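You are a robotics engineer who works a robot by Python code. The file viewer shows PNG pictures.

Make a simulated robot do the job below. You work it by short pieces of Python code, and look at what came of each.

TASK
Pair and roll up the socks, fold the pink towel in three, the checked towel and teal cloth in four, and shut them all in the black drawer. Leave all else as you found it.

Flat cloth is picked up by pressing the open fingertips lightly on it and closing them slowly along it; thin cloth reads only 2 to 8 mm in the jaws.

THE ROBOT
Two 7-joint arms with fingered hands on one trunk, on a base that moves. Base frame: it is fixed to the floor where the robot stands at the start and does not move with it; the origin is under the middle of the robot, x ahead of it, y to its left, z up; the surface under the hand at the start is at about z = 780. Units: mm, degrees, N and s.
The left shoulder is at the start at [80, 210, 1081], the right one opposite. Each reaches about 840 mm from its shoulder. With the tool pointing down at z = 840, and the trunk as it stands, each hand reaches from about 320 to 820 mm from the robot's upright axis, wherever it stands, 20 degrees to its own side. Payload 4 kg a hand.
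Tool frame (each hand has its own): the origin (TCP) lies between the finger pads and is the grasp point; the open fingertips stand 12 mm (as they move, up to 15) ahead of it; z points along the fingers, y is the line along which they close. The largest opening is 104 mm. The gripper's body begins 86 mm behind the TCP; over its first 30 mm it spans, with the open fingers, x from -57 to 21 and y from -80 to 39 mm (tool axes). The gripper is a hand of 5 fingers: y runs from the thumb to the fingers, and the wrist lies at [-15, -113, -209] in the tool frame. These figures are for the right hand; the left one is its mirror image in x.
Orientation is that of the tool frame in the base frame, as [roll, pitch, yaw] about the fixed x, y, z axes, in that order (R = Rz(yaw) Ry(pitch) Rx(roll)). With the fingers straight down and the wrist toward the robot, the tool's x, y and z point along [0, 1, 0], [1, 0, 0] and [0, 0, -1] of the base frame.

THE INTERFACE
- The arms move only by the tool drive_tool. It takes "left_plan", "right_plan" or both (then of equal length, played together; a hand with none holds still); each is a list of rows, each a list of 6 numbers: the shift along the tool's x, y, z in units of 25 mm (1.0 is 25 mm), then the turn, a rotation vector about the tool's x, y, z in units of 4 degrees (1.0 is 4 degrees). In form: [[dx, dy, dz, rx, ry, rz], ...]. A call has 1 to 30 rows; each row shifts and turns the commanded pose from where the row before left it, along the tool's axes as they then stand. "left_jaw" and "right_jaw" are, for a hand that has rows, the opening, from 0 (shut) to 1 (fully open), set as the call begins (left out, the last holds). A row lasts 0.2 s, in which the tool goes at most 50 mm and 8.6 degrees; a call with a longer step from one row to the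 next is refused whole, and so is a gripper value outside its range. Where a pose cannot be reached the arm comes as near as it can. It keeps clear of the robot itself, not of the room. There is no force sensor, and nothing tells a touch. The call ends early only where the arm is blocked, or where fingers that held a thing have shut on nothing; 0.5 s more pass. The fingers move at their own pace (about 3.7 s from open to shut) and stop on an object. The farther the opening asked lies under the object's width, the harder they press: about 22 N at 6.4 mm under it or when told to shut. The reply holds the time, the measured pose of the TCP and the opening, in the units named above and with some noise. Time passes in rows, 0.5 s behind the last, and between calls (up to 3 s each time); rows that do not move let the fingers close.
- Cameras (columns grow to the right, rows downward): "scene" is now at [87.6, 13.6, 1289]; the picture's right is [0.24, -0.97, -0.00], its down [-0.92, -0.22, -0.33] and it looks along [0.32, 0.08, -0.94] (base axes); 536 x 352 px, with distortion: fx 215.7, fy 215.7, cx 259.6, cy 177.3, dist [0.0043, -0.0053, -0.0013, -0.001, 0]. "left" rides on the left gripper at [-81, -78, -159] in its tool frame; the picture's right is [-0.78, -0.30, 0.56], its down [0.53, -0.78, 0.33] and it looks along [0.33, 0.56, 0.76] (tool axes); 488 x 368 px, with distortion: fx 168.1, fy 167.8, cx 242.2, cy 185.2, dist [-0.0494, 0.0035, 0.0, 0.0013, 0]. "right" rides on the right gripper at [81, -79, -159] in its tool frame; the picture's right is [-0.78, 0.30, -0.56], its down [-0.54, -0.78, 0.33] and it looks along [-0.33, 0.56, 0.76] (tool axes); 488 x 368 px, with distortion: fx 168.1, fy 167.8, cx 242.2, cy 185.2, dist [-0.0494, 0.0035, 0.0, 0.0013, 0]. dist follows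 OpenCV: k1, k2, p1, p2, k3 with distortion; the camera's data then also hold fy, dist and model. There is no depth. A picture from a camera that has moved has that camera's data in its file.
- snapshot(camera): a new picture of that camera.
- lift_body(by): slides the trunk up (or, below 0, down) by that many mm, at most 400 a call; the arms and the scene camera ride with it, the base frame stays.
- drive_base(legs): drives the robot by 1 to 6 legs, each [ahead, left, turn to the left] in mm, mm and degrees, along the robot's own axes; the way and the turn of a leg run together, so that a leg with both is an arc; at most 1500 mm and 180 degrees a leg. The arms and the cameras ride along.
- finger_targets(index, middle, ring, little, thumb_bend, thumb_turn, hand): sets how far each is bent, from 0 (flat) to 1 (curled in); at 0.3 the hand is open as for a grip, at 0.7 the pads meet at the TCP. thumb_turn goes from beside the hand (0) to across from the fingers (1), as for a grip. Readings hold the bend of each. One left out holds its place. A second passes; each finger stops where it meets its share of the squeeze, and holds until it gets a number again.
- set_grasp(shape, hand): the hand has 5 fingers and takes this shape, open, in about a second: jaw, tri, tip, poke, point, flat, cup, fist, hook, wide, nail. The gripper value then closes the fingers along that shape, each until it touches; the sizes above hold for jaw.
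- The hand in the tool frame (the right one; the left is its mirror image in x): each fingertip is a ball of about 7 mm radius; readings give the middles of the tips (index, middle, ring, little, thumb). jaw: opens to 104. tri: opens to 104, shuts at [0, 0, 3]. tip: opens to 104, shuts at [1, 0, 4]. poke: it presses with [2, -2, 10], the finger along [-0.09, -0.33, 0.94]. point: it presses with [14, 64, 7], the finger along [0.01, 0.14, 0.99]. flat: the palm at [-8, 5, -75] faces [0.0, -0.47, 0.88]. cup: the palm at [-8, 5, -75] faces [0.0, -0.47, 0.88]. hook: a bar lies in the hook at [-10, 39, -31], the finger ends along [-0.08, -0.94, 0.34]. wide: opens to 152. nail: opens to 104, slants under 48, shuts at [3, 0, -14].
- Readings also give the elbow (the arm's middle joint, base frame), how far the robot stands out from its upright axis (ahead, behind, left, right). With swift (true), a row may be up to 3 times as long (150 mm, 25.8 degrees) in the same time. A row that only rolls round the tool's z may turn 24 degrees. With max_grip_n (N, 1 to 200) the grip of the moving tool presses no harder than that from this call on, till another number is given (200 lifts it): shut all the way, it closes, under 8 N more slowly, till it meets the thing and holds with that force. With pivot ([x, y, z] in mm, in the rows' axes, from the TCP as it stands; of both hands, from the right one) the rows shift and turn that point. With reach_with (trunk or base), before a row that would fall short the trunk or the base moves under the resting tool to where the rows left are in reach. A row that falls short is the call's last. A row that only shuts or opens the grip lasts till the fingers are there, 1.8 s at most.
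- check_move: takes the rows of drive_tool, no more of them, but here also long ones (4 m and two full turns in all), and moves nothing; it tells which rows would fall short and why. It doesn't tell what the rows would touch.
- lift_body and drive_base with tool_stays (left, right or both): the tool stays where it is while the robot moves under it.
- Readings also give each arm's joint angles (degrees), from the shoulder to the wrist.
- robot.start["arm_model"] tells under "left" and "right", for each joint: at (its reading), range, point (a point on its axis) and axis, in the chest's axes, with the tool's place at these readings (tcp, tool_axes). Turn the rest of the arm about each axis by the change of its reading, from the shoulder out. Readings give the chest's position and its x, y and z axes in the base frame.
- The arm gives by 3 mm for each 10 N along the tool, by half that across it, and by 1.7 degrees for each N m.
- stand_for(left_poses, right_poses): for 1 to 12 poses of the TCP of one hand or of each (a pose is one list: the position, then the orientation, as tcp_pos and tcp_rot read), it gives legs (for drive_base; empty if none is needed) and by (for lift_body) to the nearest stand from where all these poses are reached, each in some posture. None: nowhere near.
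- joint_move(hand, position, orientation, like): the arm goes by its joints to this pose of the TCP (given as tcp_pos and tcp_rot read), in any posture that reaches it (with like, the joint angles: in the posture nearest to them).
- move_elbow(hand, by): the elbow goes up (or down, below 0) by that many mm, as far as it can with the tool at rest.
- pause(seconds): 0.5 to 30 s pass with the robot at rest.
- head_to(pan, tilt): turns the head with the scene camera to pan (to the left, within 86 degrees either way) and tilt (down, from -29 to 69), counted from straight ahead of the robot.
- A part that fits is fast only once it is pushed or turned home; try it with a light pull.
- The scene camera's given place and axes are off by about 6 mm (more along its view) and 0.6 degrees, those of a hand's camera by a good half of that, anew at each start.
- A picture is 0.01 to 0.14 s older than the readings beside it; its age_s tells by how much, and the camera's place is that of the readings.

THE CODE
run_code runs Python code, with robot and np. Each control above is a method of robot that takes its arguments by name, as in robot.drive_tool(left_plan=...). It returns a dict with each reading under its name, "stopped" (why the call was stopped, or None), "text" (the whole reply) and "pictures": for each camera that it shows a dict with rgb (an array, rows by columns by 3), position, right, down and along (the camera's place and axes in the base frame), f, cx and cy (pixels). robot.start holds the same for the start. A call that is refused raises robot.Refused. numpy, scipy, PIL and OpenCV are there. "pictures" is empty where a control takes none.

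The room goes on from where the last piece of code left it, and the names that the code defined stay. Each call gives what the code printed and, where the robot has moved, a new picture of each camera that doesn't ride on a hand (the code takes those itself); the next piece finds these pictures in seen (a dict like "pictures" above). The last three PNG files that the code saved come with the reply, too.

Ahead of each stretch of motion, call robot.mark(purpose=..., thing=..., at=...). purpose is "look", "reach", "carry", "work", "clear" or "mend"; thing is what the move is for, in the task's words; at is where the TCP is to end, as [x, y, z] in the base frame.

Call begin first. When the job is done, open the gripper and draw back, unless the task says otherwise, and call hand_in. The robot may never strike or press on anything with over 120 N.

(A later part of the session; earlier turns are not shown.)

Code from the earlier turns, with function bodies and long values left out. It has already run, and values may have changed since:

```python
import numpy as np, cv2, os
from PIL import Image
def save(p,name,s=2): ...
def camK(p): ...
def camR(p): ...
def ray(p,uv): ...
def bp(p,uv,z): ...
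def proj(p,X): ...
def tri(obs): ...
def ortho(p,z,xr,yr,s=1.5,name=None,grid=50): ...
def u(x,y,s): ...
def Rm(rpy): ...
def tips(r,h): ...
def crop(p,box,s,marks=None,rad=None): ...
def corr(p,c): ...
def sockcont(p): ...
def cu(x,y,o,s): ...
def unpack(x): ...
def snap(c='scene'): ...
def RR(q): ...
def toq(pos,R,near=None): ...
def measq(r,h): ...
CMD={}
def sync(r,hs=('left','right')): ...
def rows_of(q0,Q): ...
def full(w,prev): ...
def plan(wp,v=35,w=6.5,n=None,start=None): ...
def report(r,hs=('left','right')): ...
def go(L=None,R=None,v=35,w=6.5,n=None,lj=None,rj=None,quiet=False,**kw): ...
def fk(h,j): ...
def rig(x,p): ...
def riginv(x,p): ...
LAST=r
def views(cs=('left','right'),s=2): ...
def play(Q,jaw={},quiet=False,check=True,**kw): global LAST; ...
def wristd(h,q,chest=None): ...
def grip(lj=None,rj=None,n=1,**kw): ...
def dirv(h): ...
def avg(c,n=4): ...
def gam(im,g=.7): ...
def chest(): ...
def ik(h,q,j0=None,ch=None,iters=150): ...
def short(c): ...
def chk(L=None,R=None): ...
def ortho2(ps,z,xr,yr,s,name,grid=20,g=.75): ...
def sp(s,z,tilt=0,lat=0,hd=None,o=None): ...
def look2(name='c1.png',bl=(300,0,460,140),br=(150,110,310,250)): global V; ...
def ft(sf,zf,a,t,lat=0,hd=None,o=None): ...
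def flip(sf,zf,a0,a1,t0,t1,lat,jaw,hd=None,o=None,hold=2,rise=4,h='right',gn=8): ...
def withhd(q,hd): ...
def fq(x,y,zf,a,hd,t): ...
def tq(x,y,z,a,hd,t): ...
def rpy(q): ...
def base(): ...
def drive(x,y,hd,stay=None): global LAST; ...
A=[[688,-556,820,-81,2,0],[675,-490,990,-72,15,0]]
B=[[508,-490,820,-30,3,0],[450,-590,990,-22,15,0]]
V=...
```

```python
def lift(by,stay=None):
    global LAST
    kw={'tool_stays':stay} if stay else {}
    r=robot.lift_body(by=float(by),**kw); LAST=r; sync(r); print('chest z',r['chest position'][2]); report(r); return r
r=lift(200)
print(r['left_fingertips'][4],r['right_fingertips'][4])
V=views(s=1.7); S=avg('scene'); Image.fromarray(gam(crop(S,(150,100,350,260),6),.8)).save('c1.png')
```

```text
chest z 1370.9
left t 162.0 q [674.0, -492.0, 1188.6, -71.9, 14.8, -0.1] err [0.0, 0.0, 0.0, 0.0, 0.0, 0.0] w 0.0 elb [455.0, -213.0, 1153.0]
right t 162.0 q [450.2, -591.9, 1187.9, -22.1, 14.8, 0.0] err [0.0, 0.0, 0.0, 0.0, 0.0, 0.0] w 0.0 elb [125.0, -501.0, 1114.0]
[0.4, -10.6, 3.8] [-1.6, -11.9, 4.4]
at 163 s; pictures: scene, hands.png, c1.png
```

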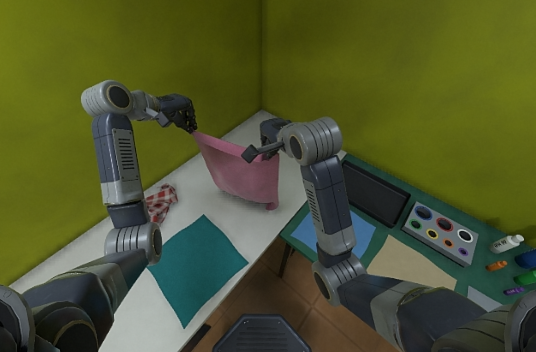

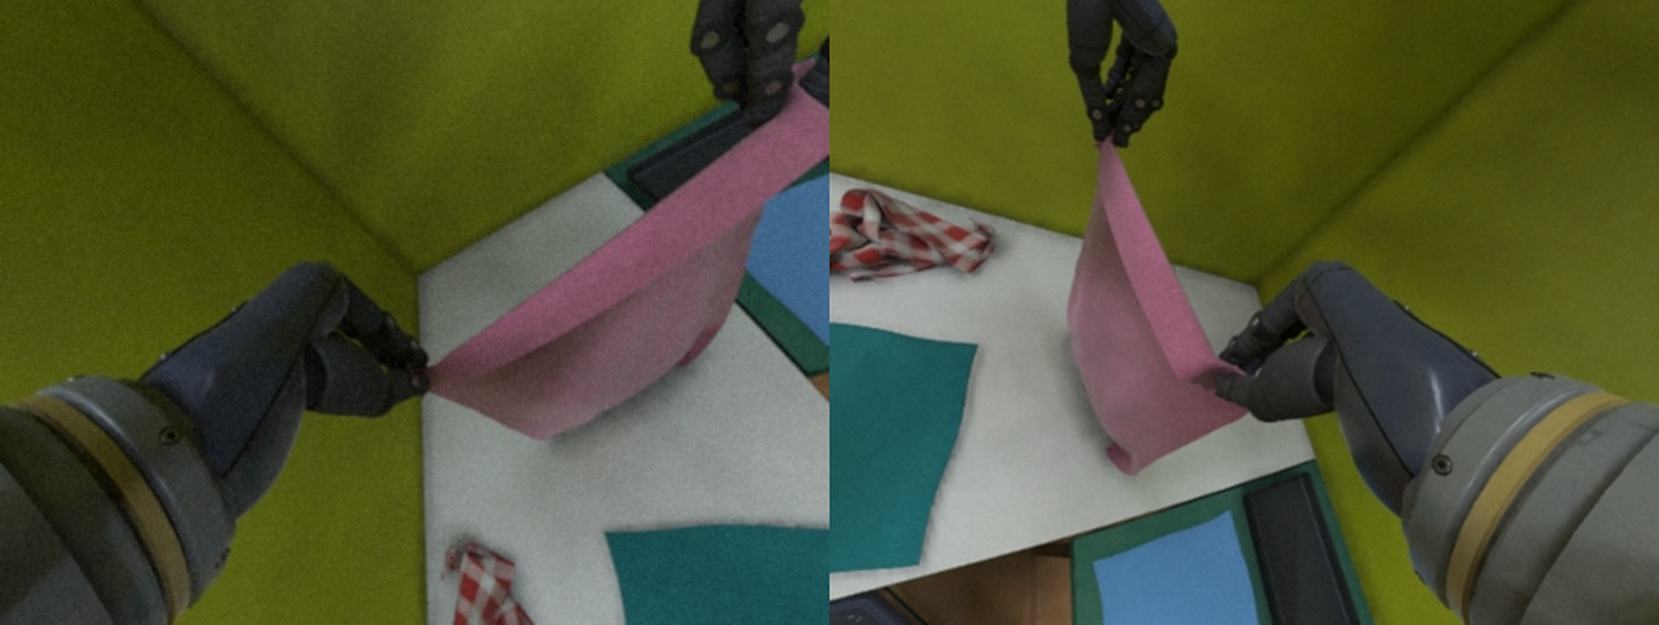

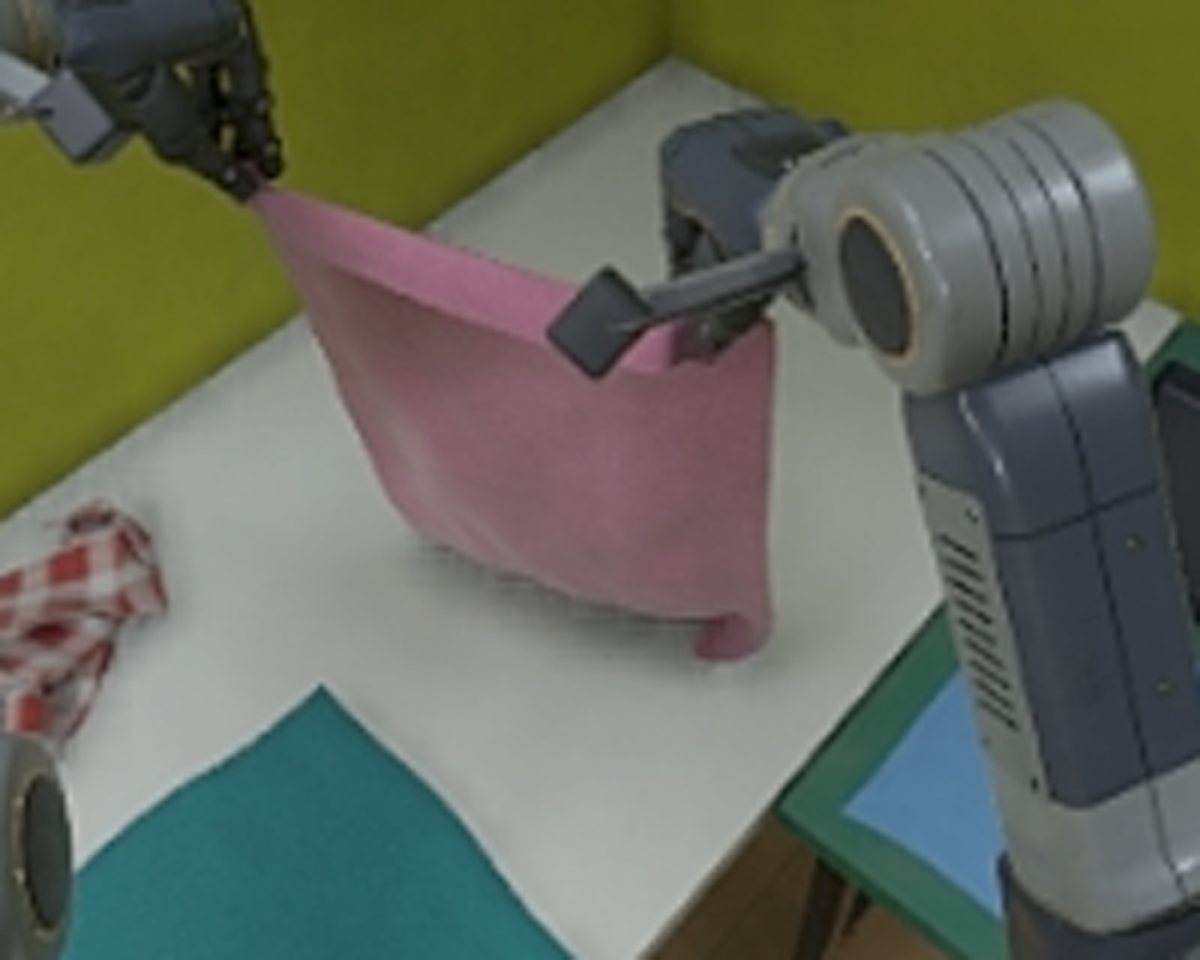

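```python
TH=7.5; T0=np.array([292.,0]); 
def Tq(D,L,z,hd=0,t=0,r=0):
    p=T0+D*dirv(TH)+L*dirv(TH+90); return np.array([p[0],p[1],z,hd+TH,t,r],float)
def toT(X):
    X=np.array(X,float); d=X[...,:2]-T0; return np.stack([d@dirv(TH),d@dirv(TH+90)],-1)
def Bq(a,l,z,hd=0,t=0,r=0):
    b=base(); p=b[:2]+a*dirv(b[2])+l*dirv(b[2]+90); return np.array([p[0],p[1],z,hd+b[2],t,r],float)
def driveT(D,L,hd=0,stay=None):
    q=Tq(D,L,0,hd); return drive(q[0],q[1],q[3],stay)
def orthoT(p,z,Dr,Lr,s=1.5,grid=50,g=.85,marks=None):
    Ds=np.arange(Dr[1],Dr[0],-1/s); Ls=np.arange(Lr[1],Lr[0],-1/s); LL,DD=np.meshgrid(Ls,Ds)
    XY=T0+DD.reshape(-1,1)*dirv(TH)+LL.reshape(-1,1)*dirv(TH+90)
    uv=proj(p,np.c_[XY,np.full(len(XY),z)]).astype(np.float32)
    im=gam(cv2.remap(p['rgb'],uv[:,0].reshape(DD.shape),uv[:,1].reshape(DD.shape),cv2.INTER_CUBIC),g)
    if not grid: return im
    ov=im.copy(); ds=range(int(np.ceil(Dr[0]/grid))*grid,int(Dr[1])+1,grid); ls=range(int(np.ceil(Lr[0]/grid))*grid,int(Lr[1])+1,grid)
    for x in ds: r_=int(round((Dr[1]-x)*s)); cv2.line(ov,(0,r_),(im.shape[1],r_),(0,0,255),1)
    for y in ls: c=int(round((Lr[1]-y)*s)); cv2.line(ov,(c,0),(c,im.shape[0]),(0,0,255),1)
    im=cv2.addWeighted(ov,.2,im,.8,0)
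    for x in ds: cv2.putText(im,str(x),(2,int(round((Dr[1]-x)*s))-2),0,.42,(255,255,0),1,cv2.LINE_AA)
    for y in ls: cv2.putText(im,str(y),(int(round((Lr[1]-y)*s))+2,12),0,.42,(255,255,0),1,cv2.LINE_AA)
    return im
def topT(ps,z,Dr,Lr,s=1.5,name='o1.png',grid=50,g=.85):
    Image.fromarray(np.hstack([orthoT(p,z,Dr,Lr,s,grid,g) for p in ps])).save(name)
A=[Bq(600,150,1300,-35,30)]; B=[Bq(600,-94,1300,30,30)]
robot.mark(purpose='carry',thing='pink towel, to the free part of the table',at=Tq(300,15,1300)[:3].tolist())
if chk(L=A,R=B):
    r=go(L=A,R=B,v=22)
    print(r['left_fingertips'][4],r['right_fingertips'][4])
    V=views(s=1.7); S=avg('scene'); Image.fromarray(gam(crop(S,(150,60,390,260),5),.8)).save('c1.png')
```

```text
['every row is in reach']
left t 165.7 q [608.5, -526.0, 1300.5, -77.8, 30.0, 0.3] err [-0.3, 2.0, 0.5, -0.3, -0.0, 0.3] w 0.0 elb [456.0, -236.0, 1164.0]
right t 165.7 q [443.0, -705.8, 1301.8, -12.2, 30.1, 0.0] err [-1.0, 2.1, 1.8, 0.3, 0.1, 0.0] w 0.0 elb [150.0, -570.0, 1159.0]
[0.5, -8.8, 4.1] [0.2, -11.6, 4.0]
at 167 s; pictures: scene, hands.png, c1.png
```

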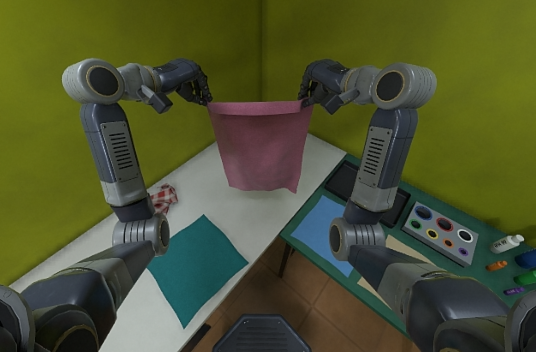

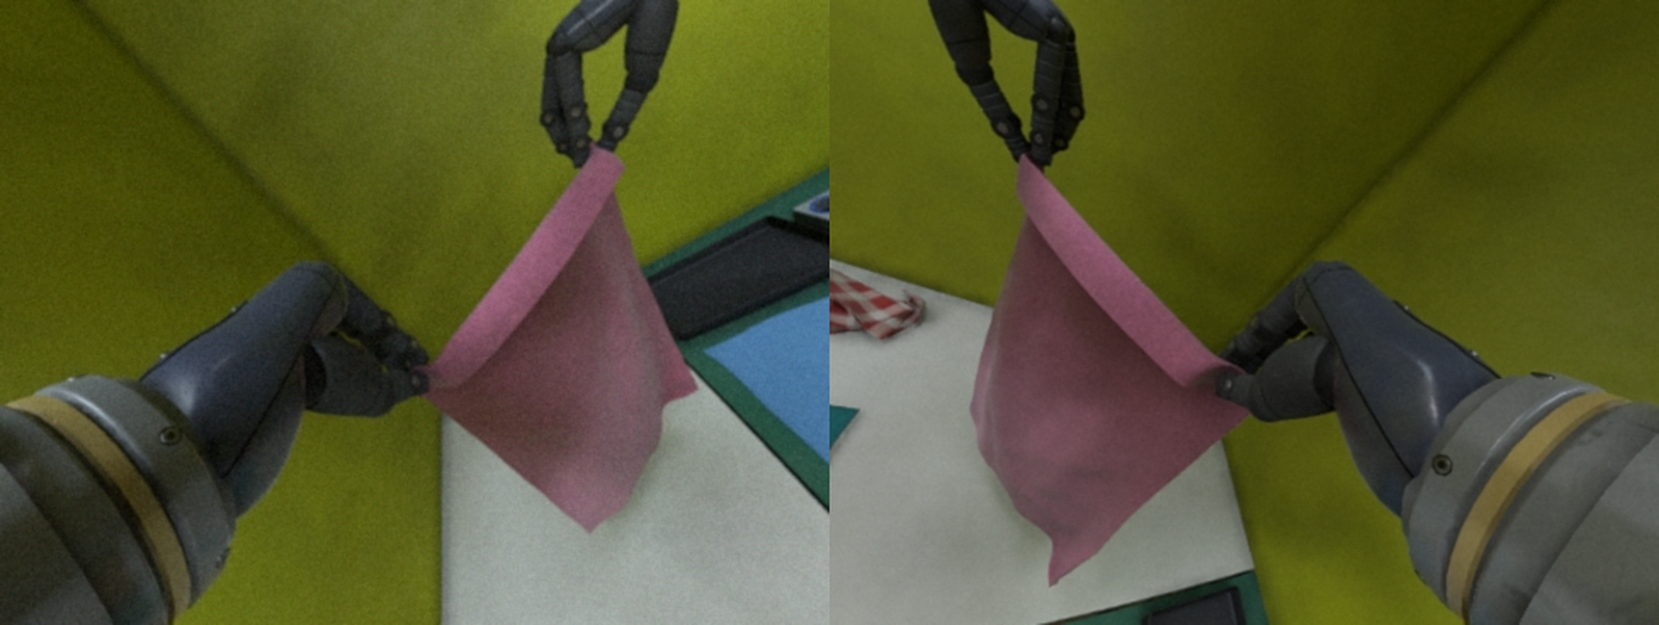

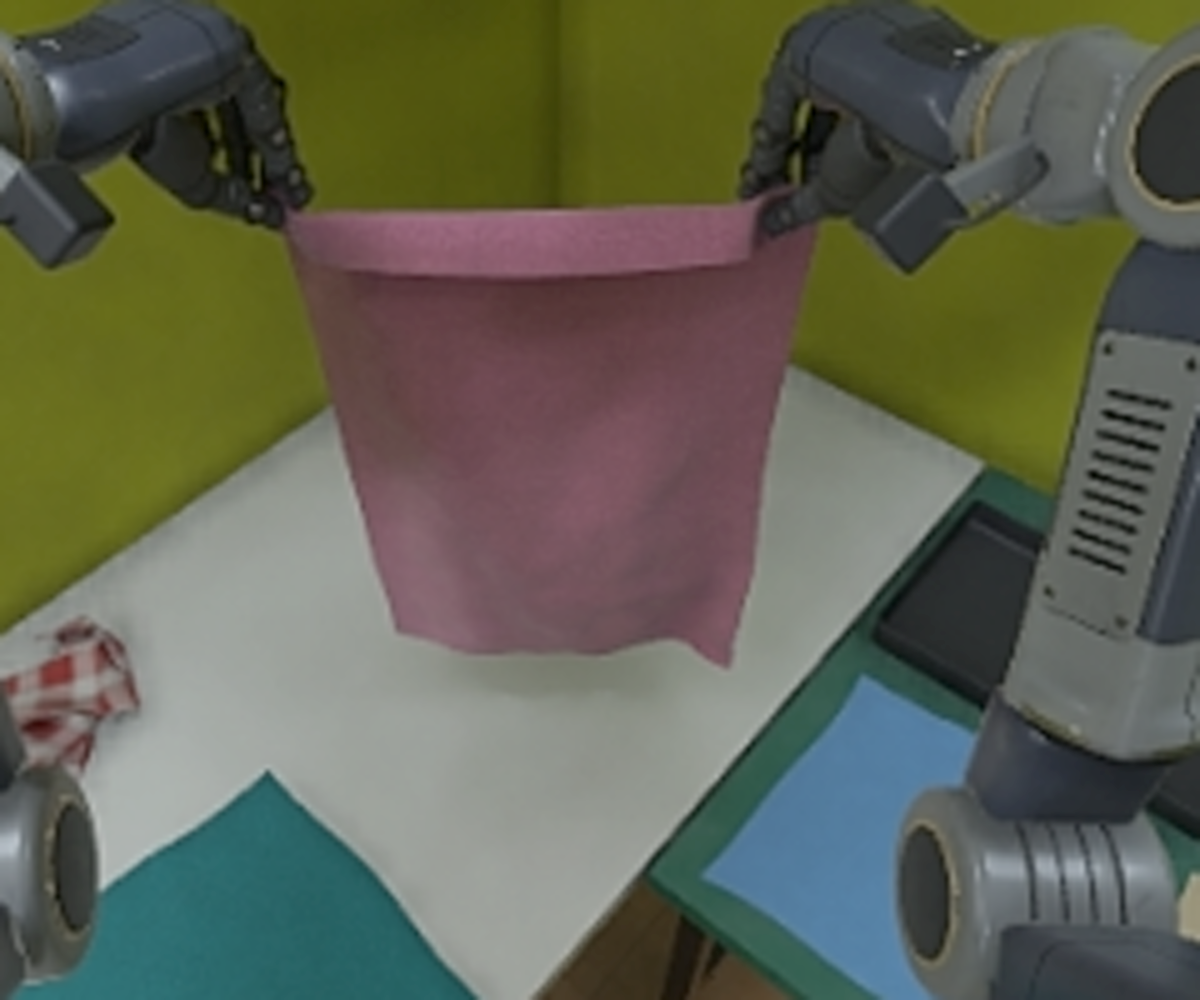

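```python
bl=tri([(S,cu(397,630,(150,60),5)),(V['left'],u(591,533,1.7))]); br=tri([(S,cu(730,668,(150,60),5)),(V['left'],u(697,389,1.7)),(V['right'],u(1052-829.6,586,1.7))])
print(bl,br,np.linalg.norm(bl[0]-br[0]))
if min(bl[0][2],br[0][2])>835:
    r=driveT(-290,0,0)
    print(r['left_fingertips'][4],r['right_fingertips'][4], toT(CMD['left']),toT(CMD['right']))
    S=avg('scene'); save(S,'s.png',2.5)
```

```text
(array([ 636.46101588, -559.99262639,  865.68428379]), [0.47191789376304477, 0.9691029880255769]) (array([ 423.16346375, -739.02307815,  866.85515011]), [0.4644984922861345, 3.0360613128415634, 2.553880784021588]) 278.47642508979976
base [5.0, -32.7, 7.4] chest z 1370.9
left t 170.5 q [582.3, 189.6, 1300.7, -27.9, 30.1, 0.3] err [0.0, 0.0, 0.0, 0.0, 0.0, 0.0] w 0.0 elb [262.0, 259.0, 1164.0]
right t 170.5 q [613.8, -53.1, 1301.8, 37.8, 30.1, 0.0] err [0.0, 0.0, 0.0, 0.0, 0.0, 0.0] w 0.0 elb [322.0, -191.0, 1159.0]
[2.8, -9.4, 3.7] [0.9, -11.2, 4.0] [312.5642093  150.08619211] [312.11601558 -94.6490508 ]
at 172 s; pictures: scene, s.png
```

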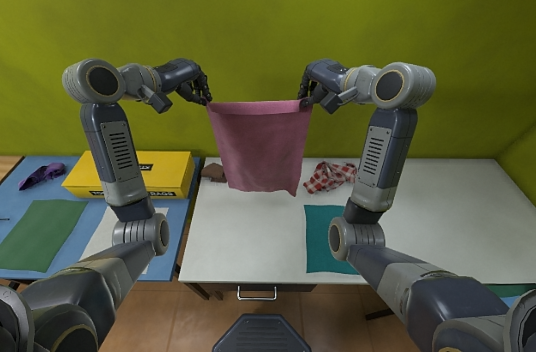

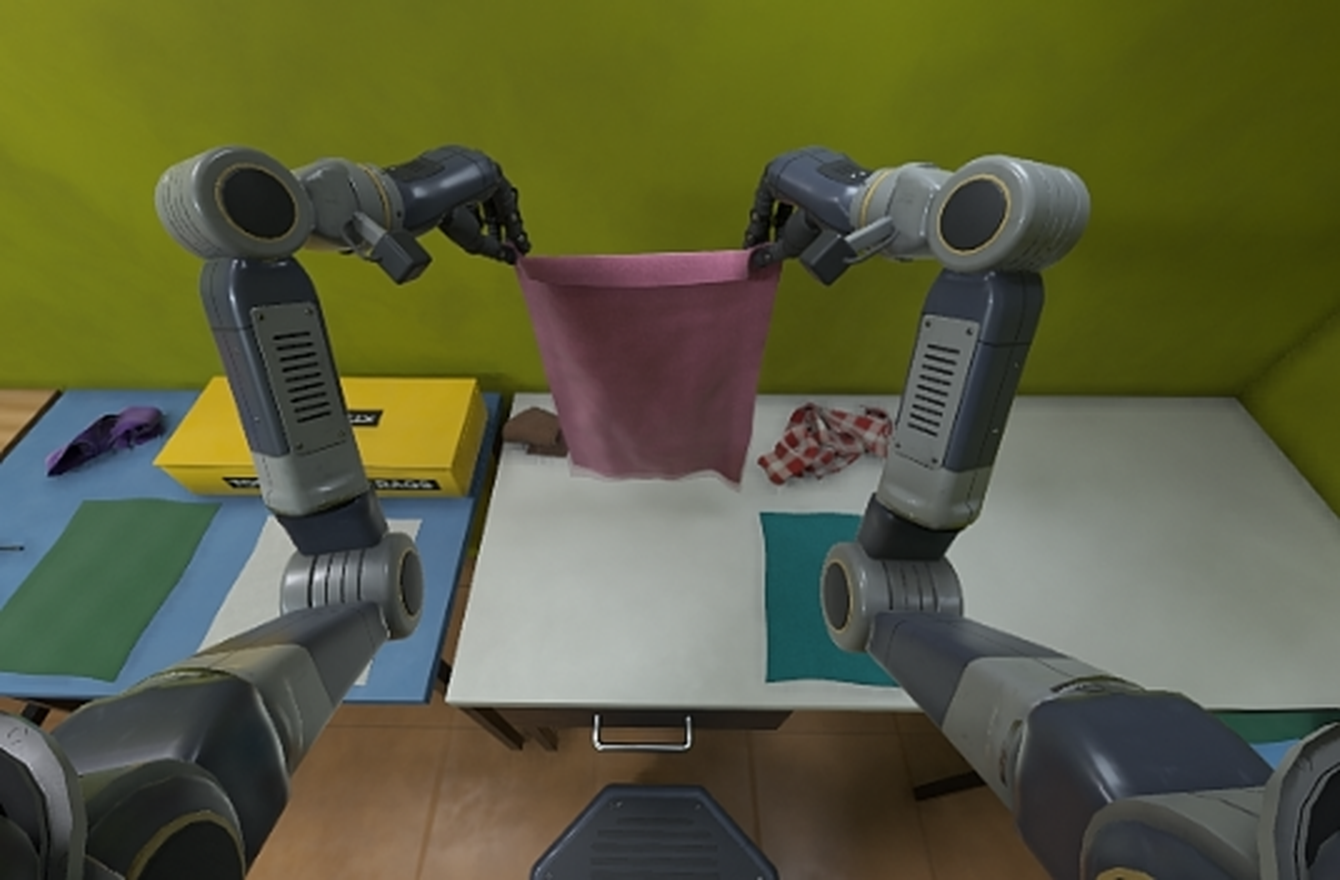

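```python
robot.mark(purpose='work',thing='lay the pink towel flat',at=Tq(45,-103,800)[:3].tolist())
W_=[(470,1275,33),(520,1245,35),(503,1213,35),(445,1163,30),(300,1030,20),(150,890,10),(85,835,5)]
A=[Tq(D,140,z,-35-15*i/6,t) for i,(D,z,t) in enumerate(W_)]; B=[Tq(D,-102,z,30+10*i/6,t) for i,(D,z,t) in enumerate(W_)]
if chk(L=A,R=B):
    r=go(L=A,R=B,v=[28,14,14,22,30,30,24])
    print(r['left_fingertips'][4],r['right_fingertips'][4])
    V=views(s=1.7); S=avg('scene'); topT([S],783,(-20,600),(-220,310),1.7)
```

```text
['every row is in reach']
left t 181.7 q [357.4, 148.5, 835.3, -42.5, 5.1, 0.2] err [-0.6, -1.4, 0.3, -0.0, 0.1, 0.2] w 0.0 elb [-14.0, 159.0, 1080.0]
right t 181.7 q [389.8, -90.5, 834.6, 47.4, 5.4, 0.0] err [0.2, -0.5, -0.4, -0.1, 0.4, 0.0] w 0.0 elb [20.0, -253.0, 1086.0]
[2.4, -8.6, 3.7] [1.2, -12.2, 3.5]
at 182 s; pictures: scene, hands.png, o1.png
```

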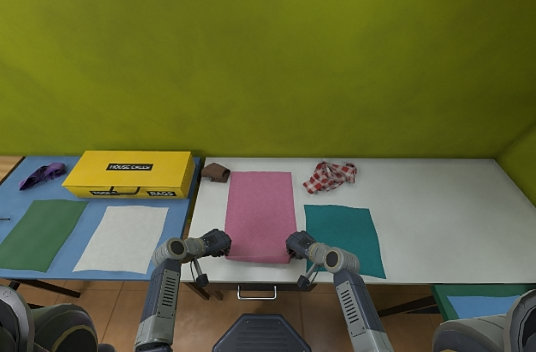

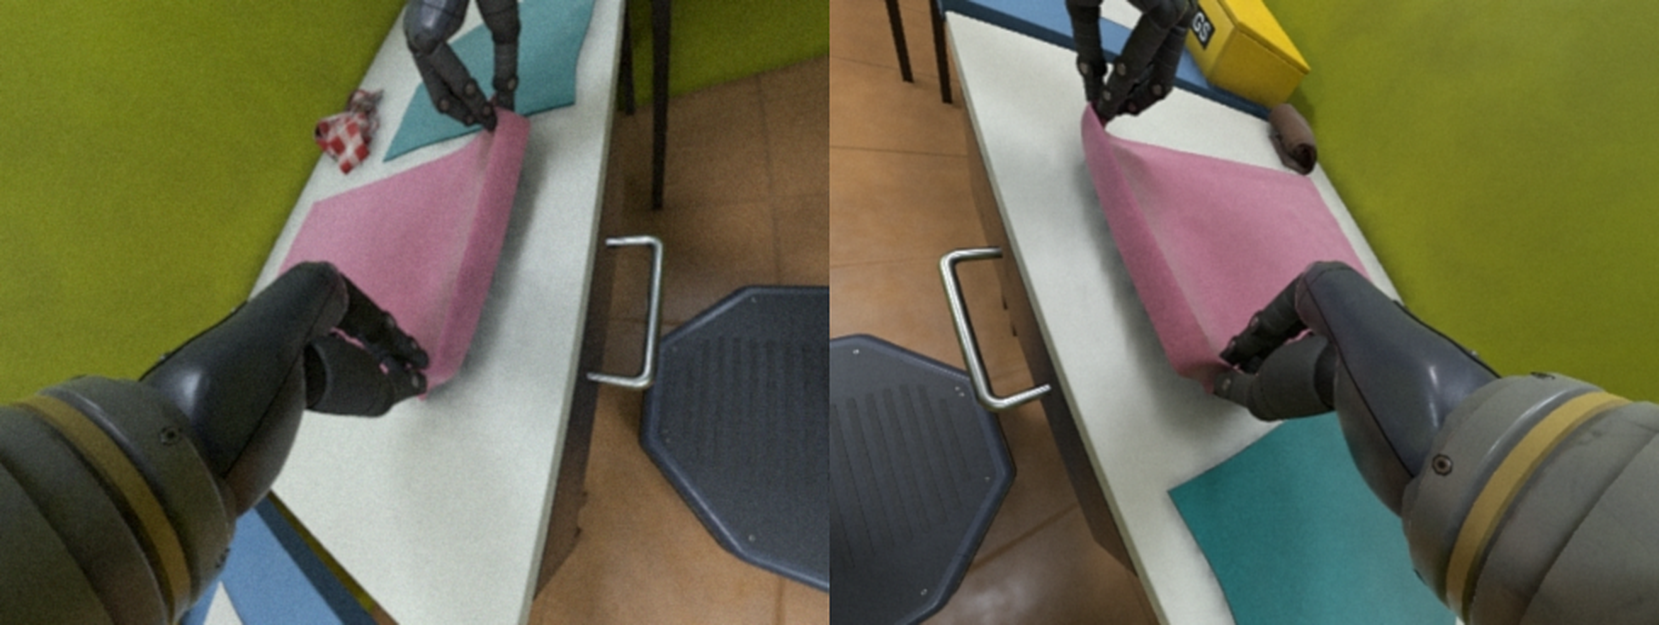

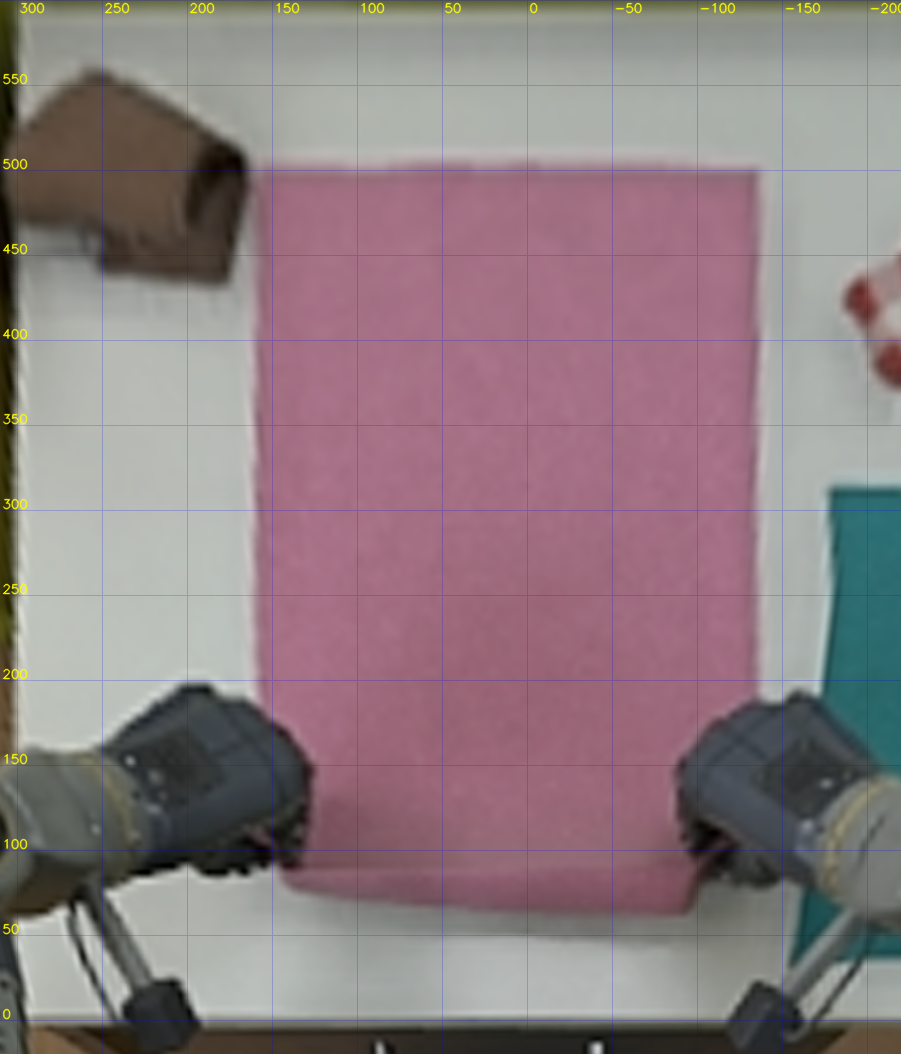

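```python
robot.mark(purpose='work',thing='fold the pink towel in three',at=Tq(125,-102,803)[:3].tolist())
W_=[(45,855,5),(12,915,8),(4,965,10)]
A=[Tq(D,140,z,-50,t) for D,z,t in W_]; B=[Tq(D,-102,z,40,t) for D,z,t in W_]
def pinkmask(im):
    f=im.astype(float); return (f[...,0]>f[...,1]*1.25)&(f[...,2]>f[...,1]*1.02)
if chk(L=A,R=B):
    r=go(L=A,R=B,v=20)
    print(r['left_fingertips'][4],r['right_fingertips'][4])
    V=views(s=1.7); S=avg('scene'); topT([S],783,(-20,450),(-220,310),1.7)
```

```text
['every row is in reach']
left t 184.1 q [276.7, 137.2, 966.0, -42.4, 10.2, -0.1] err [-1.0, -2.1, 1.0, 0.1, 0.2, -0.1] w 0.0 elb [-93.0, 121.0, 1119.0]
right t 184.1 q [309.2, -101.7, 964.9, 47.4, 10.2, -0.2] err [-0.1, -1.1, -0.1, -0.1, 0.2, -0.2] w 0.0 elb [-77.0, -275.0, 1141.0]
[2.4, -8.6, 3.7] [1.2, -12.2, 3.5]
at 184 s; pictures: scene, hands.png, o1.png
```

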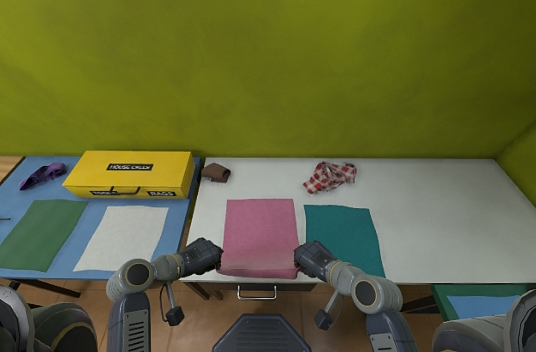

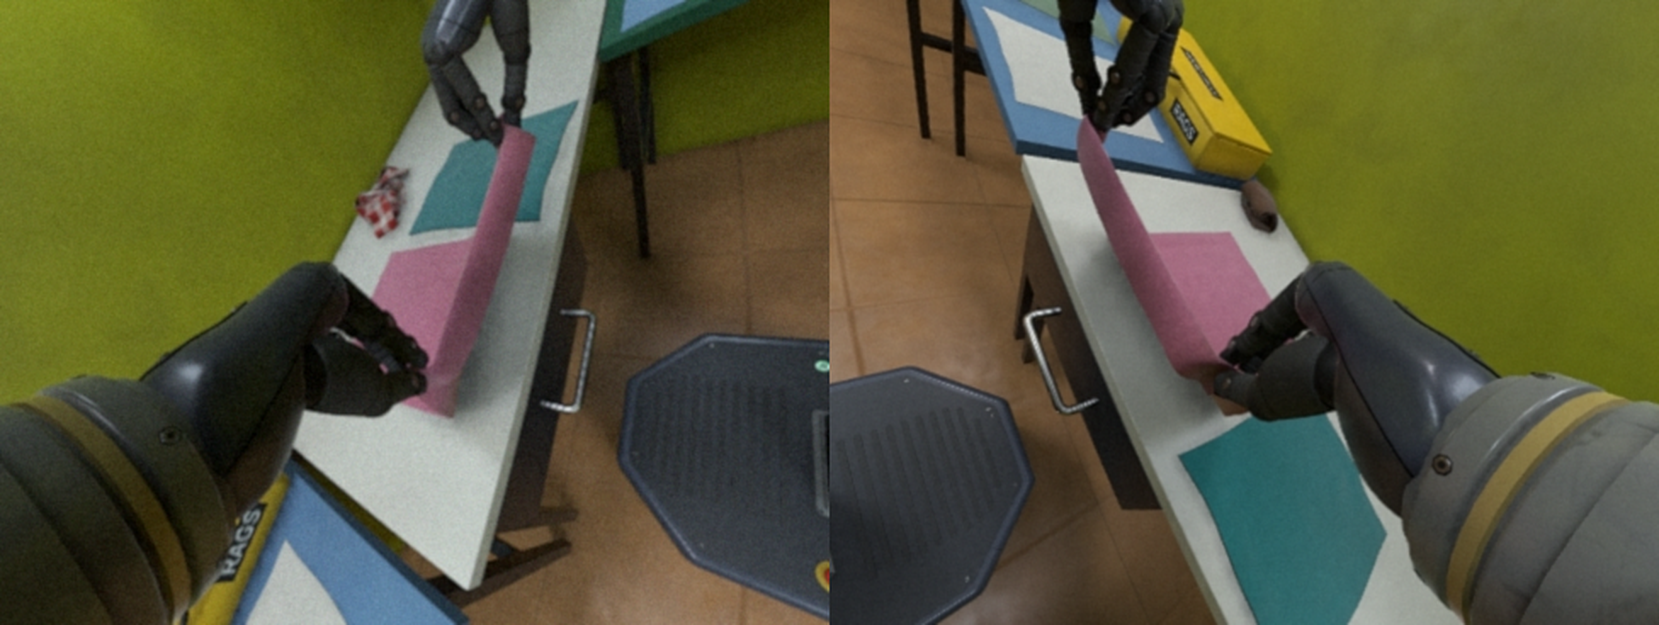

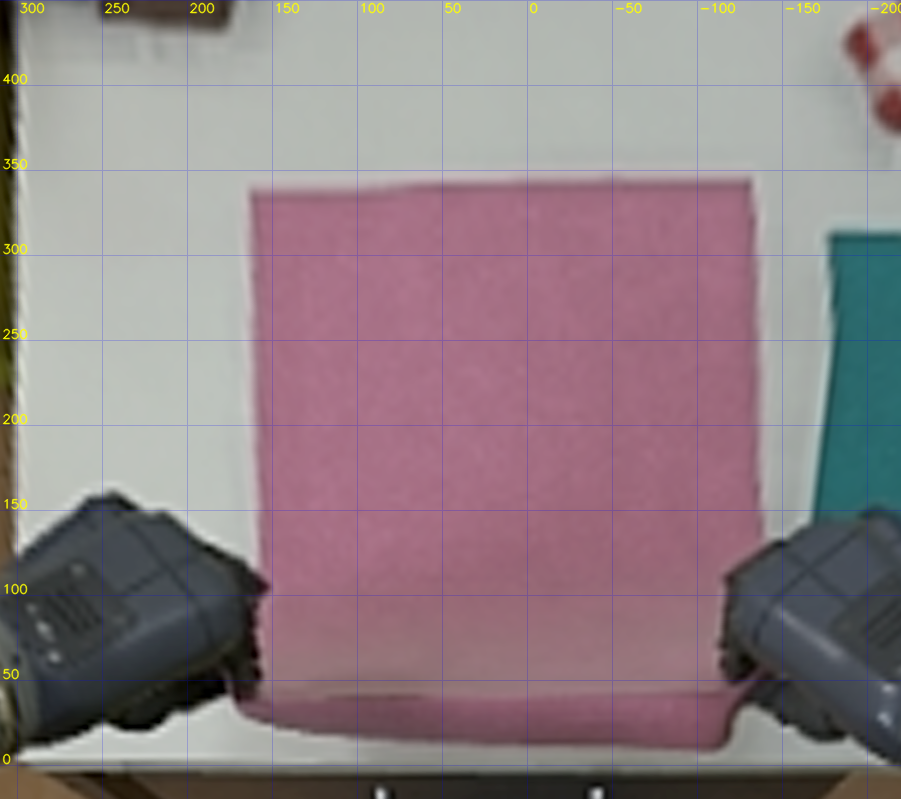

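```python
W_=[(-15,970,10),(-2,935,5),(28,903,-3),(72,876,-10),(106,843,-16),(128,810,-18)]
A=[Tq(D,141,z,-50,t) for D,z,t in W_]; B=[Tq(D+2,-102,z,40,t) for D,z,t in W_]
if chk(L=A,R=B):
    r=go(L=A,R=B,v=[10,18,18,18,16,12])
    print(r['left_fingertips'][4],r['right_fingertips'][4])
    V=views(s=1.7); S=avg('scene'); topT([S],786,(-20,450),(-220,310),1.7)
```

```text
['every row is in reach']
left t 188.0 q [401.2, 153.9, 811.0, -42.5, -17.9, 0.1] err [0.7, -2.6, 1.0, 0.0, 0.1, 0.1] w 0.0 elb [77.0, 192.0, 1072.0]
right t 188.0 q [434.3, -83.5, 810.0, 47.6, -17.8, 0.1] err [0.1, 0.7, 0.0, 0.1, 0.2, 0.1] w 0.0 elb [133.0, -230.0, 1072.0]
[2.0, -10.3, 4.0] [1.2, -12.2, 3.5]
at 188 s; pictures: scene, hands.png, o1.png
```

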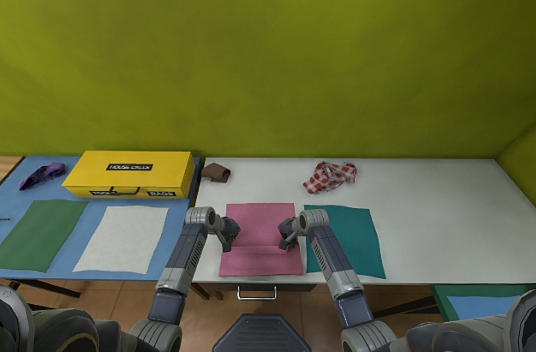

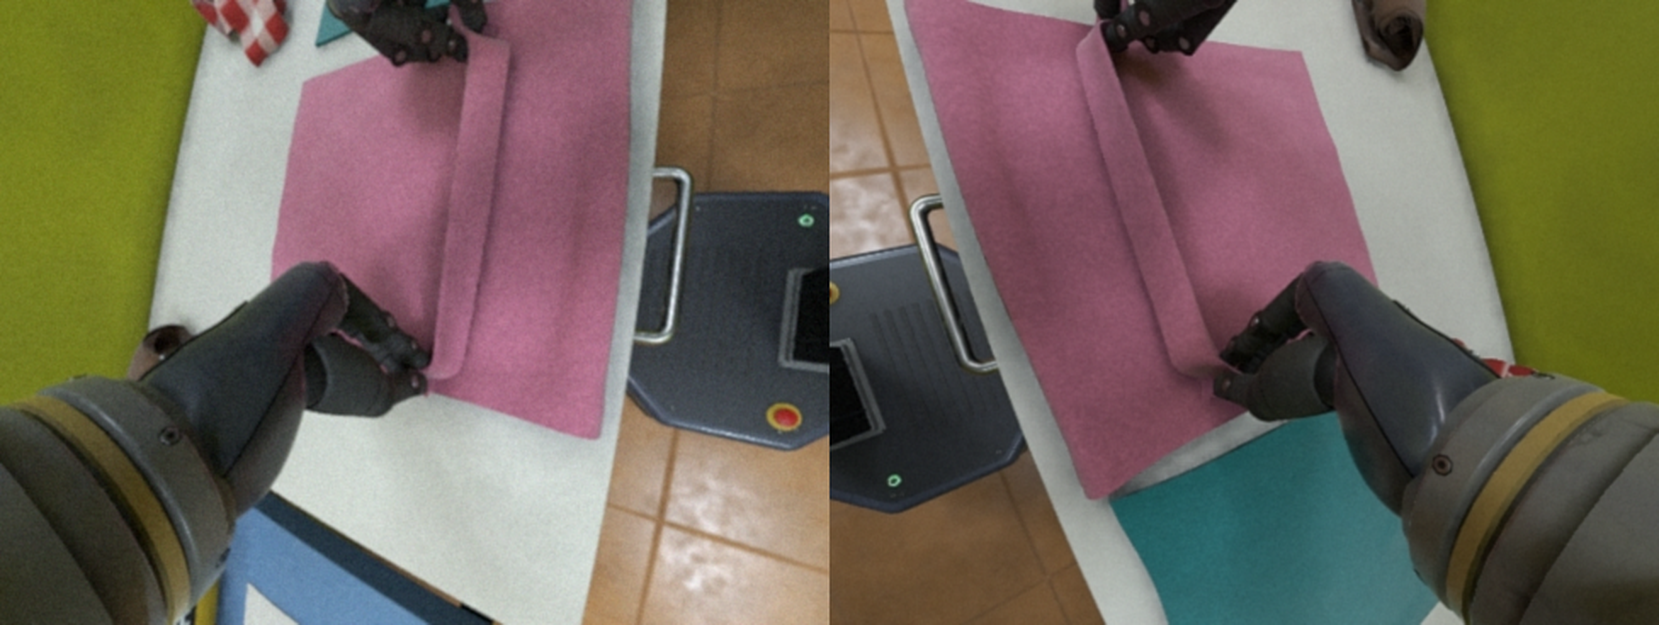

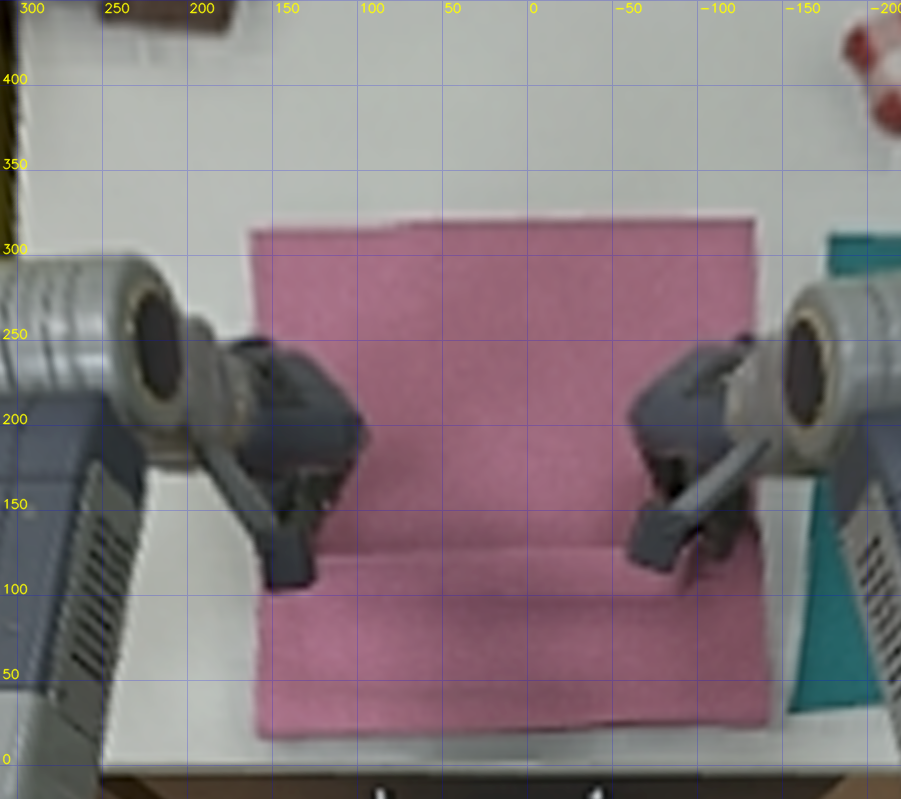

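```python
r=go(L=Tq(137,141,804,-50,-18),R=Tq(139,-102,804,40,-18),n=2,quiet=True)
r=go(L=Tq(140,144,808,-50,-16),R=Tq(142,-105,808,40,-16),n=5,lj=.3,rj=.3,max_grip_n=12)
r=go(L=[Tq(146,150,840,-50,-10),Tq(200,165,880,-45,0)],R=[Tq(148,-110,840,40,-10),Tq(200,-130,880,45,0)],v=[14,25],lj=.42,rj=.42)
V=views(s=1.7); S=avg('scene'); topT([S],786,(-20,450),(-220,310),1.7)
```

```text
left t 190.9 q [412.7, 159.8, 807.7, -42.6, -16.1, -0.2] err [0.7, -1.2, -0.3, -0.1, -0.1, -0.2] w 31.0 elb [85.1, 194.0, 1072.0]
right t 190.9 q [446.5, -86.1, 807.7, 47.6, -15.9, 0.1] err [0.0, -0.5, -0.3, 0.1, 0.1, 0.1] w 32.3 elb [136.9, -230.0, 1072.0]
left t 193.2 q [469.6, 188.3, 879.8, -37.4, -0.0, -0.1] err [0.8, -1.4, -0.2, 0.1, -0.0, -0.1] w 41.6 elb [95.0, 198.0, 1073.0]
right t 193.2 q [508.2, -103.4, 878.8, 52.5, -0.0, -0.2] err [0.9, -0.6, -1.2, -0.0, -0.0, -0.2] w 43.6 elb [149.0, -230.0, 1073.0]
at 193 s; pictures: scene, hands.png, o1.png
```

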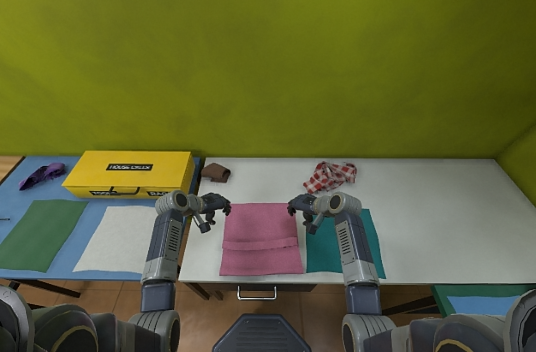

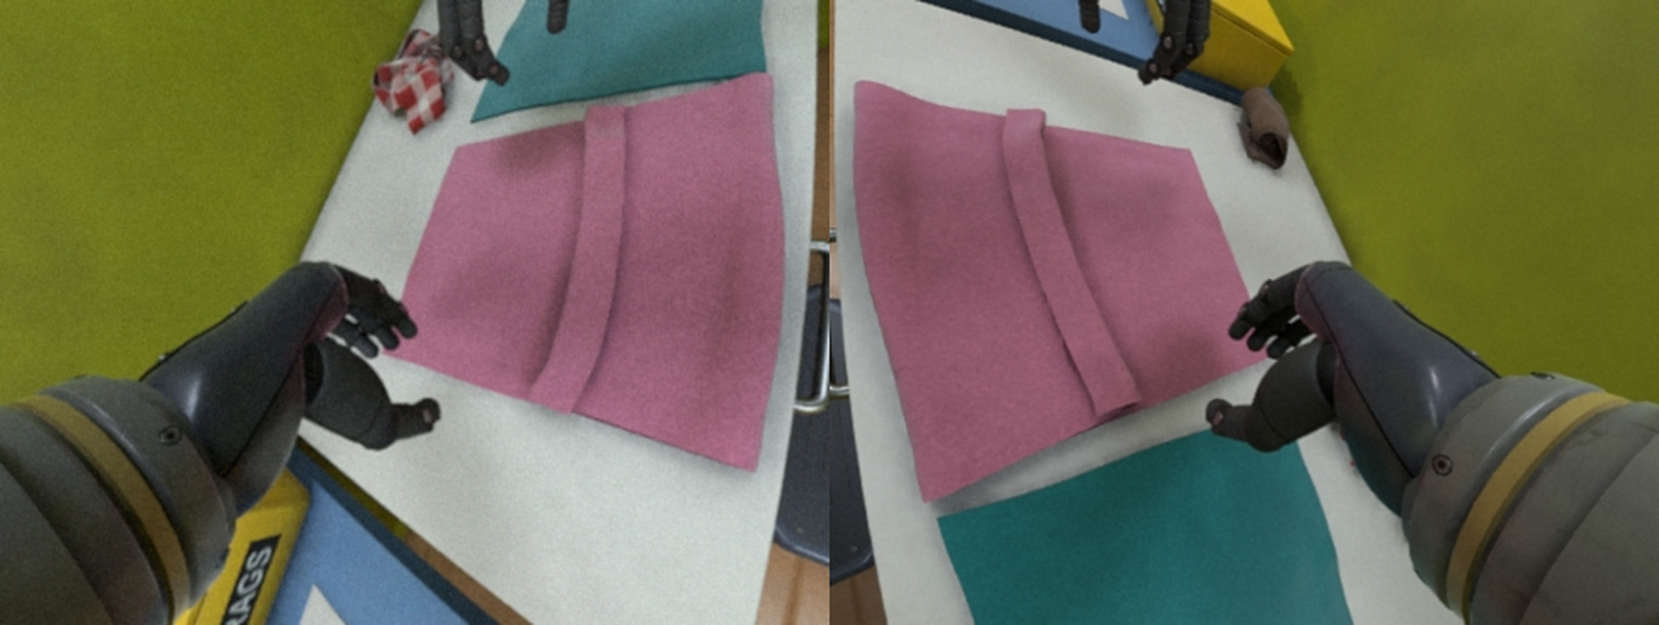

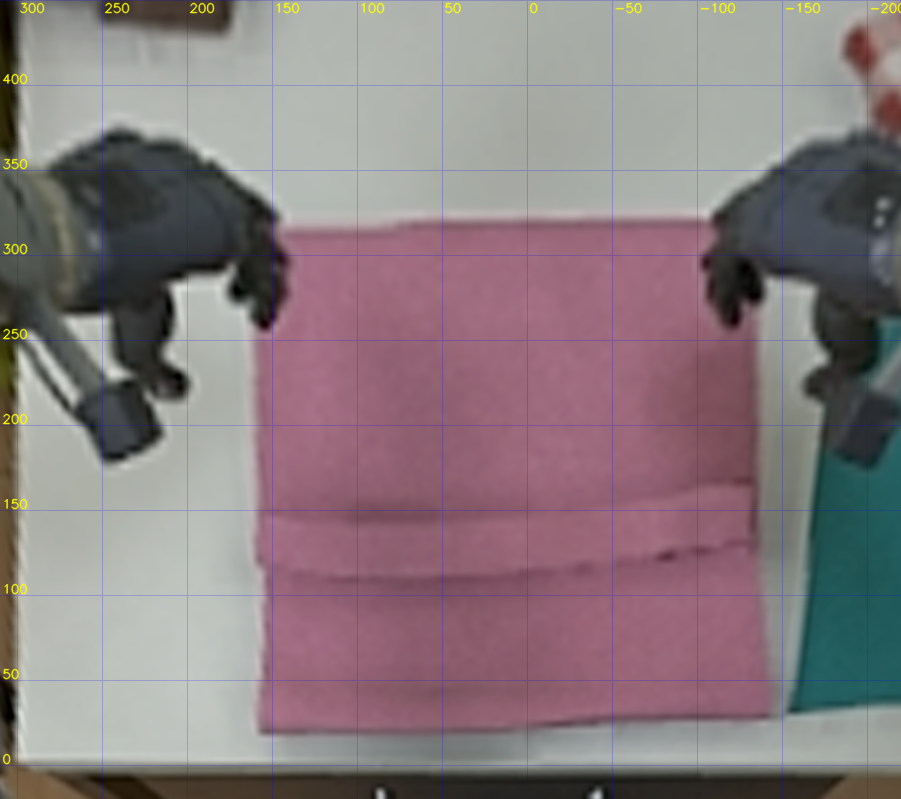

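```python
V={'left':avg('left',6),'right':avg('right',6)}; S=avg('scene',6)
Image.fromarray(gam(np.hstack([crop(V['left'],(290,190,370,260),9),crop(V['right'],(120,190,200,260),9)]),.8)).save('c1.png')
Image.fromarray(gam(np.hstack([crop(V['left'],(320,40,400,110),9),crop(V['right'],(80,40,160,110),9)]),.8)).save('c2.png')
topT([S,V['left'],V['right']],790,(0,200),(-160,180),1.55,grid=20)
print([ (toT(p['position']).round(0),p['position'][2].round(0)) for p in (S,V['left'],V['right'])])
```

```text
[(array([-176.,    7.]), np.float64(1607.0)), (array([ 88., 160.]), np.float64(1034.0)), (array([  91., -128.]), np.float64(1037.0))]
at 193 s; pictures: c1.png, c2.png, o1.png
```

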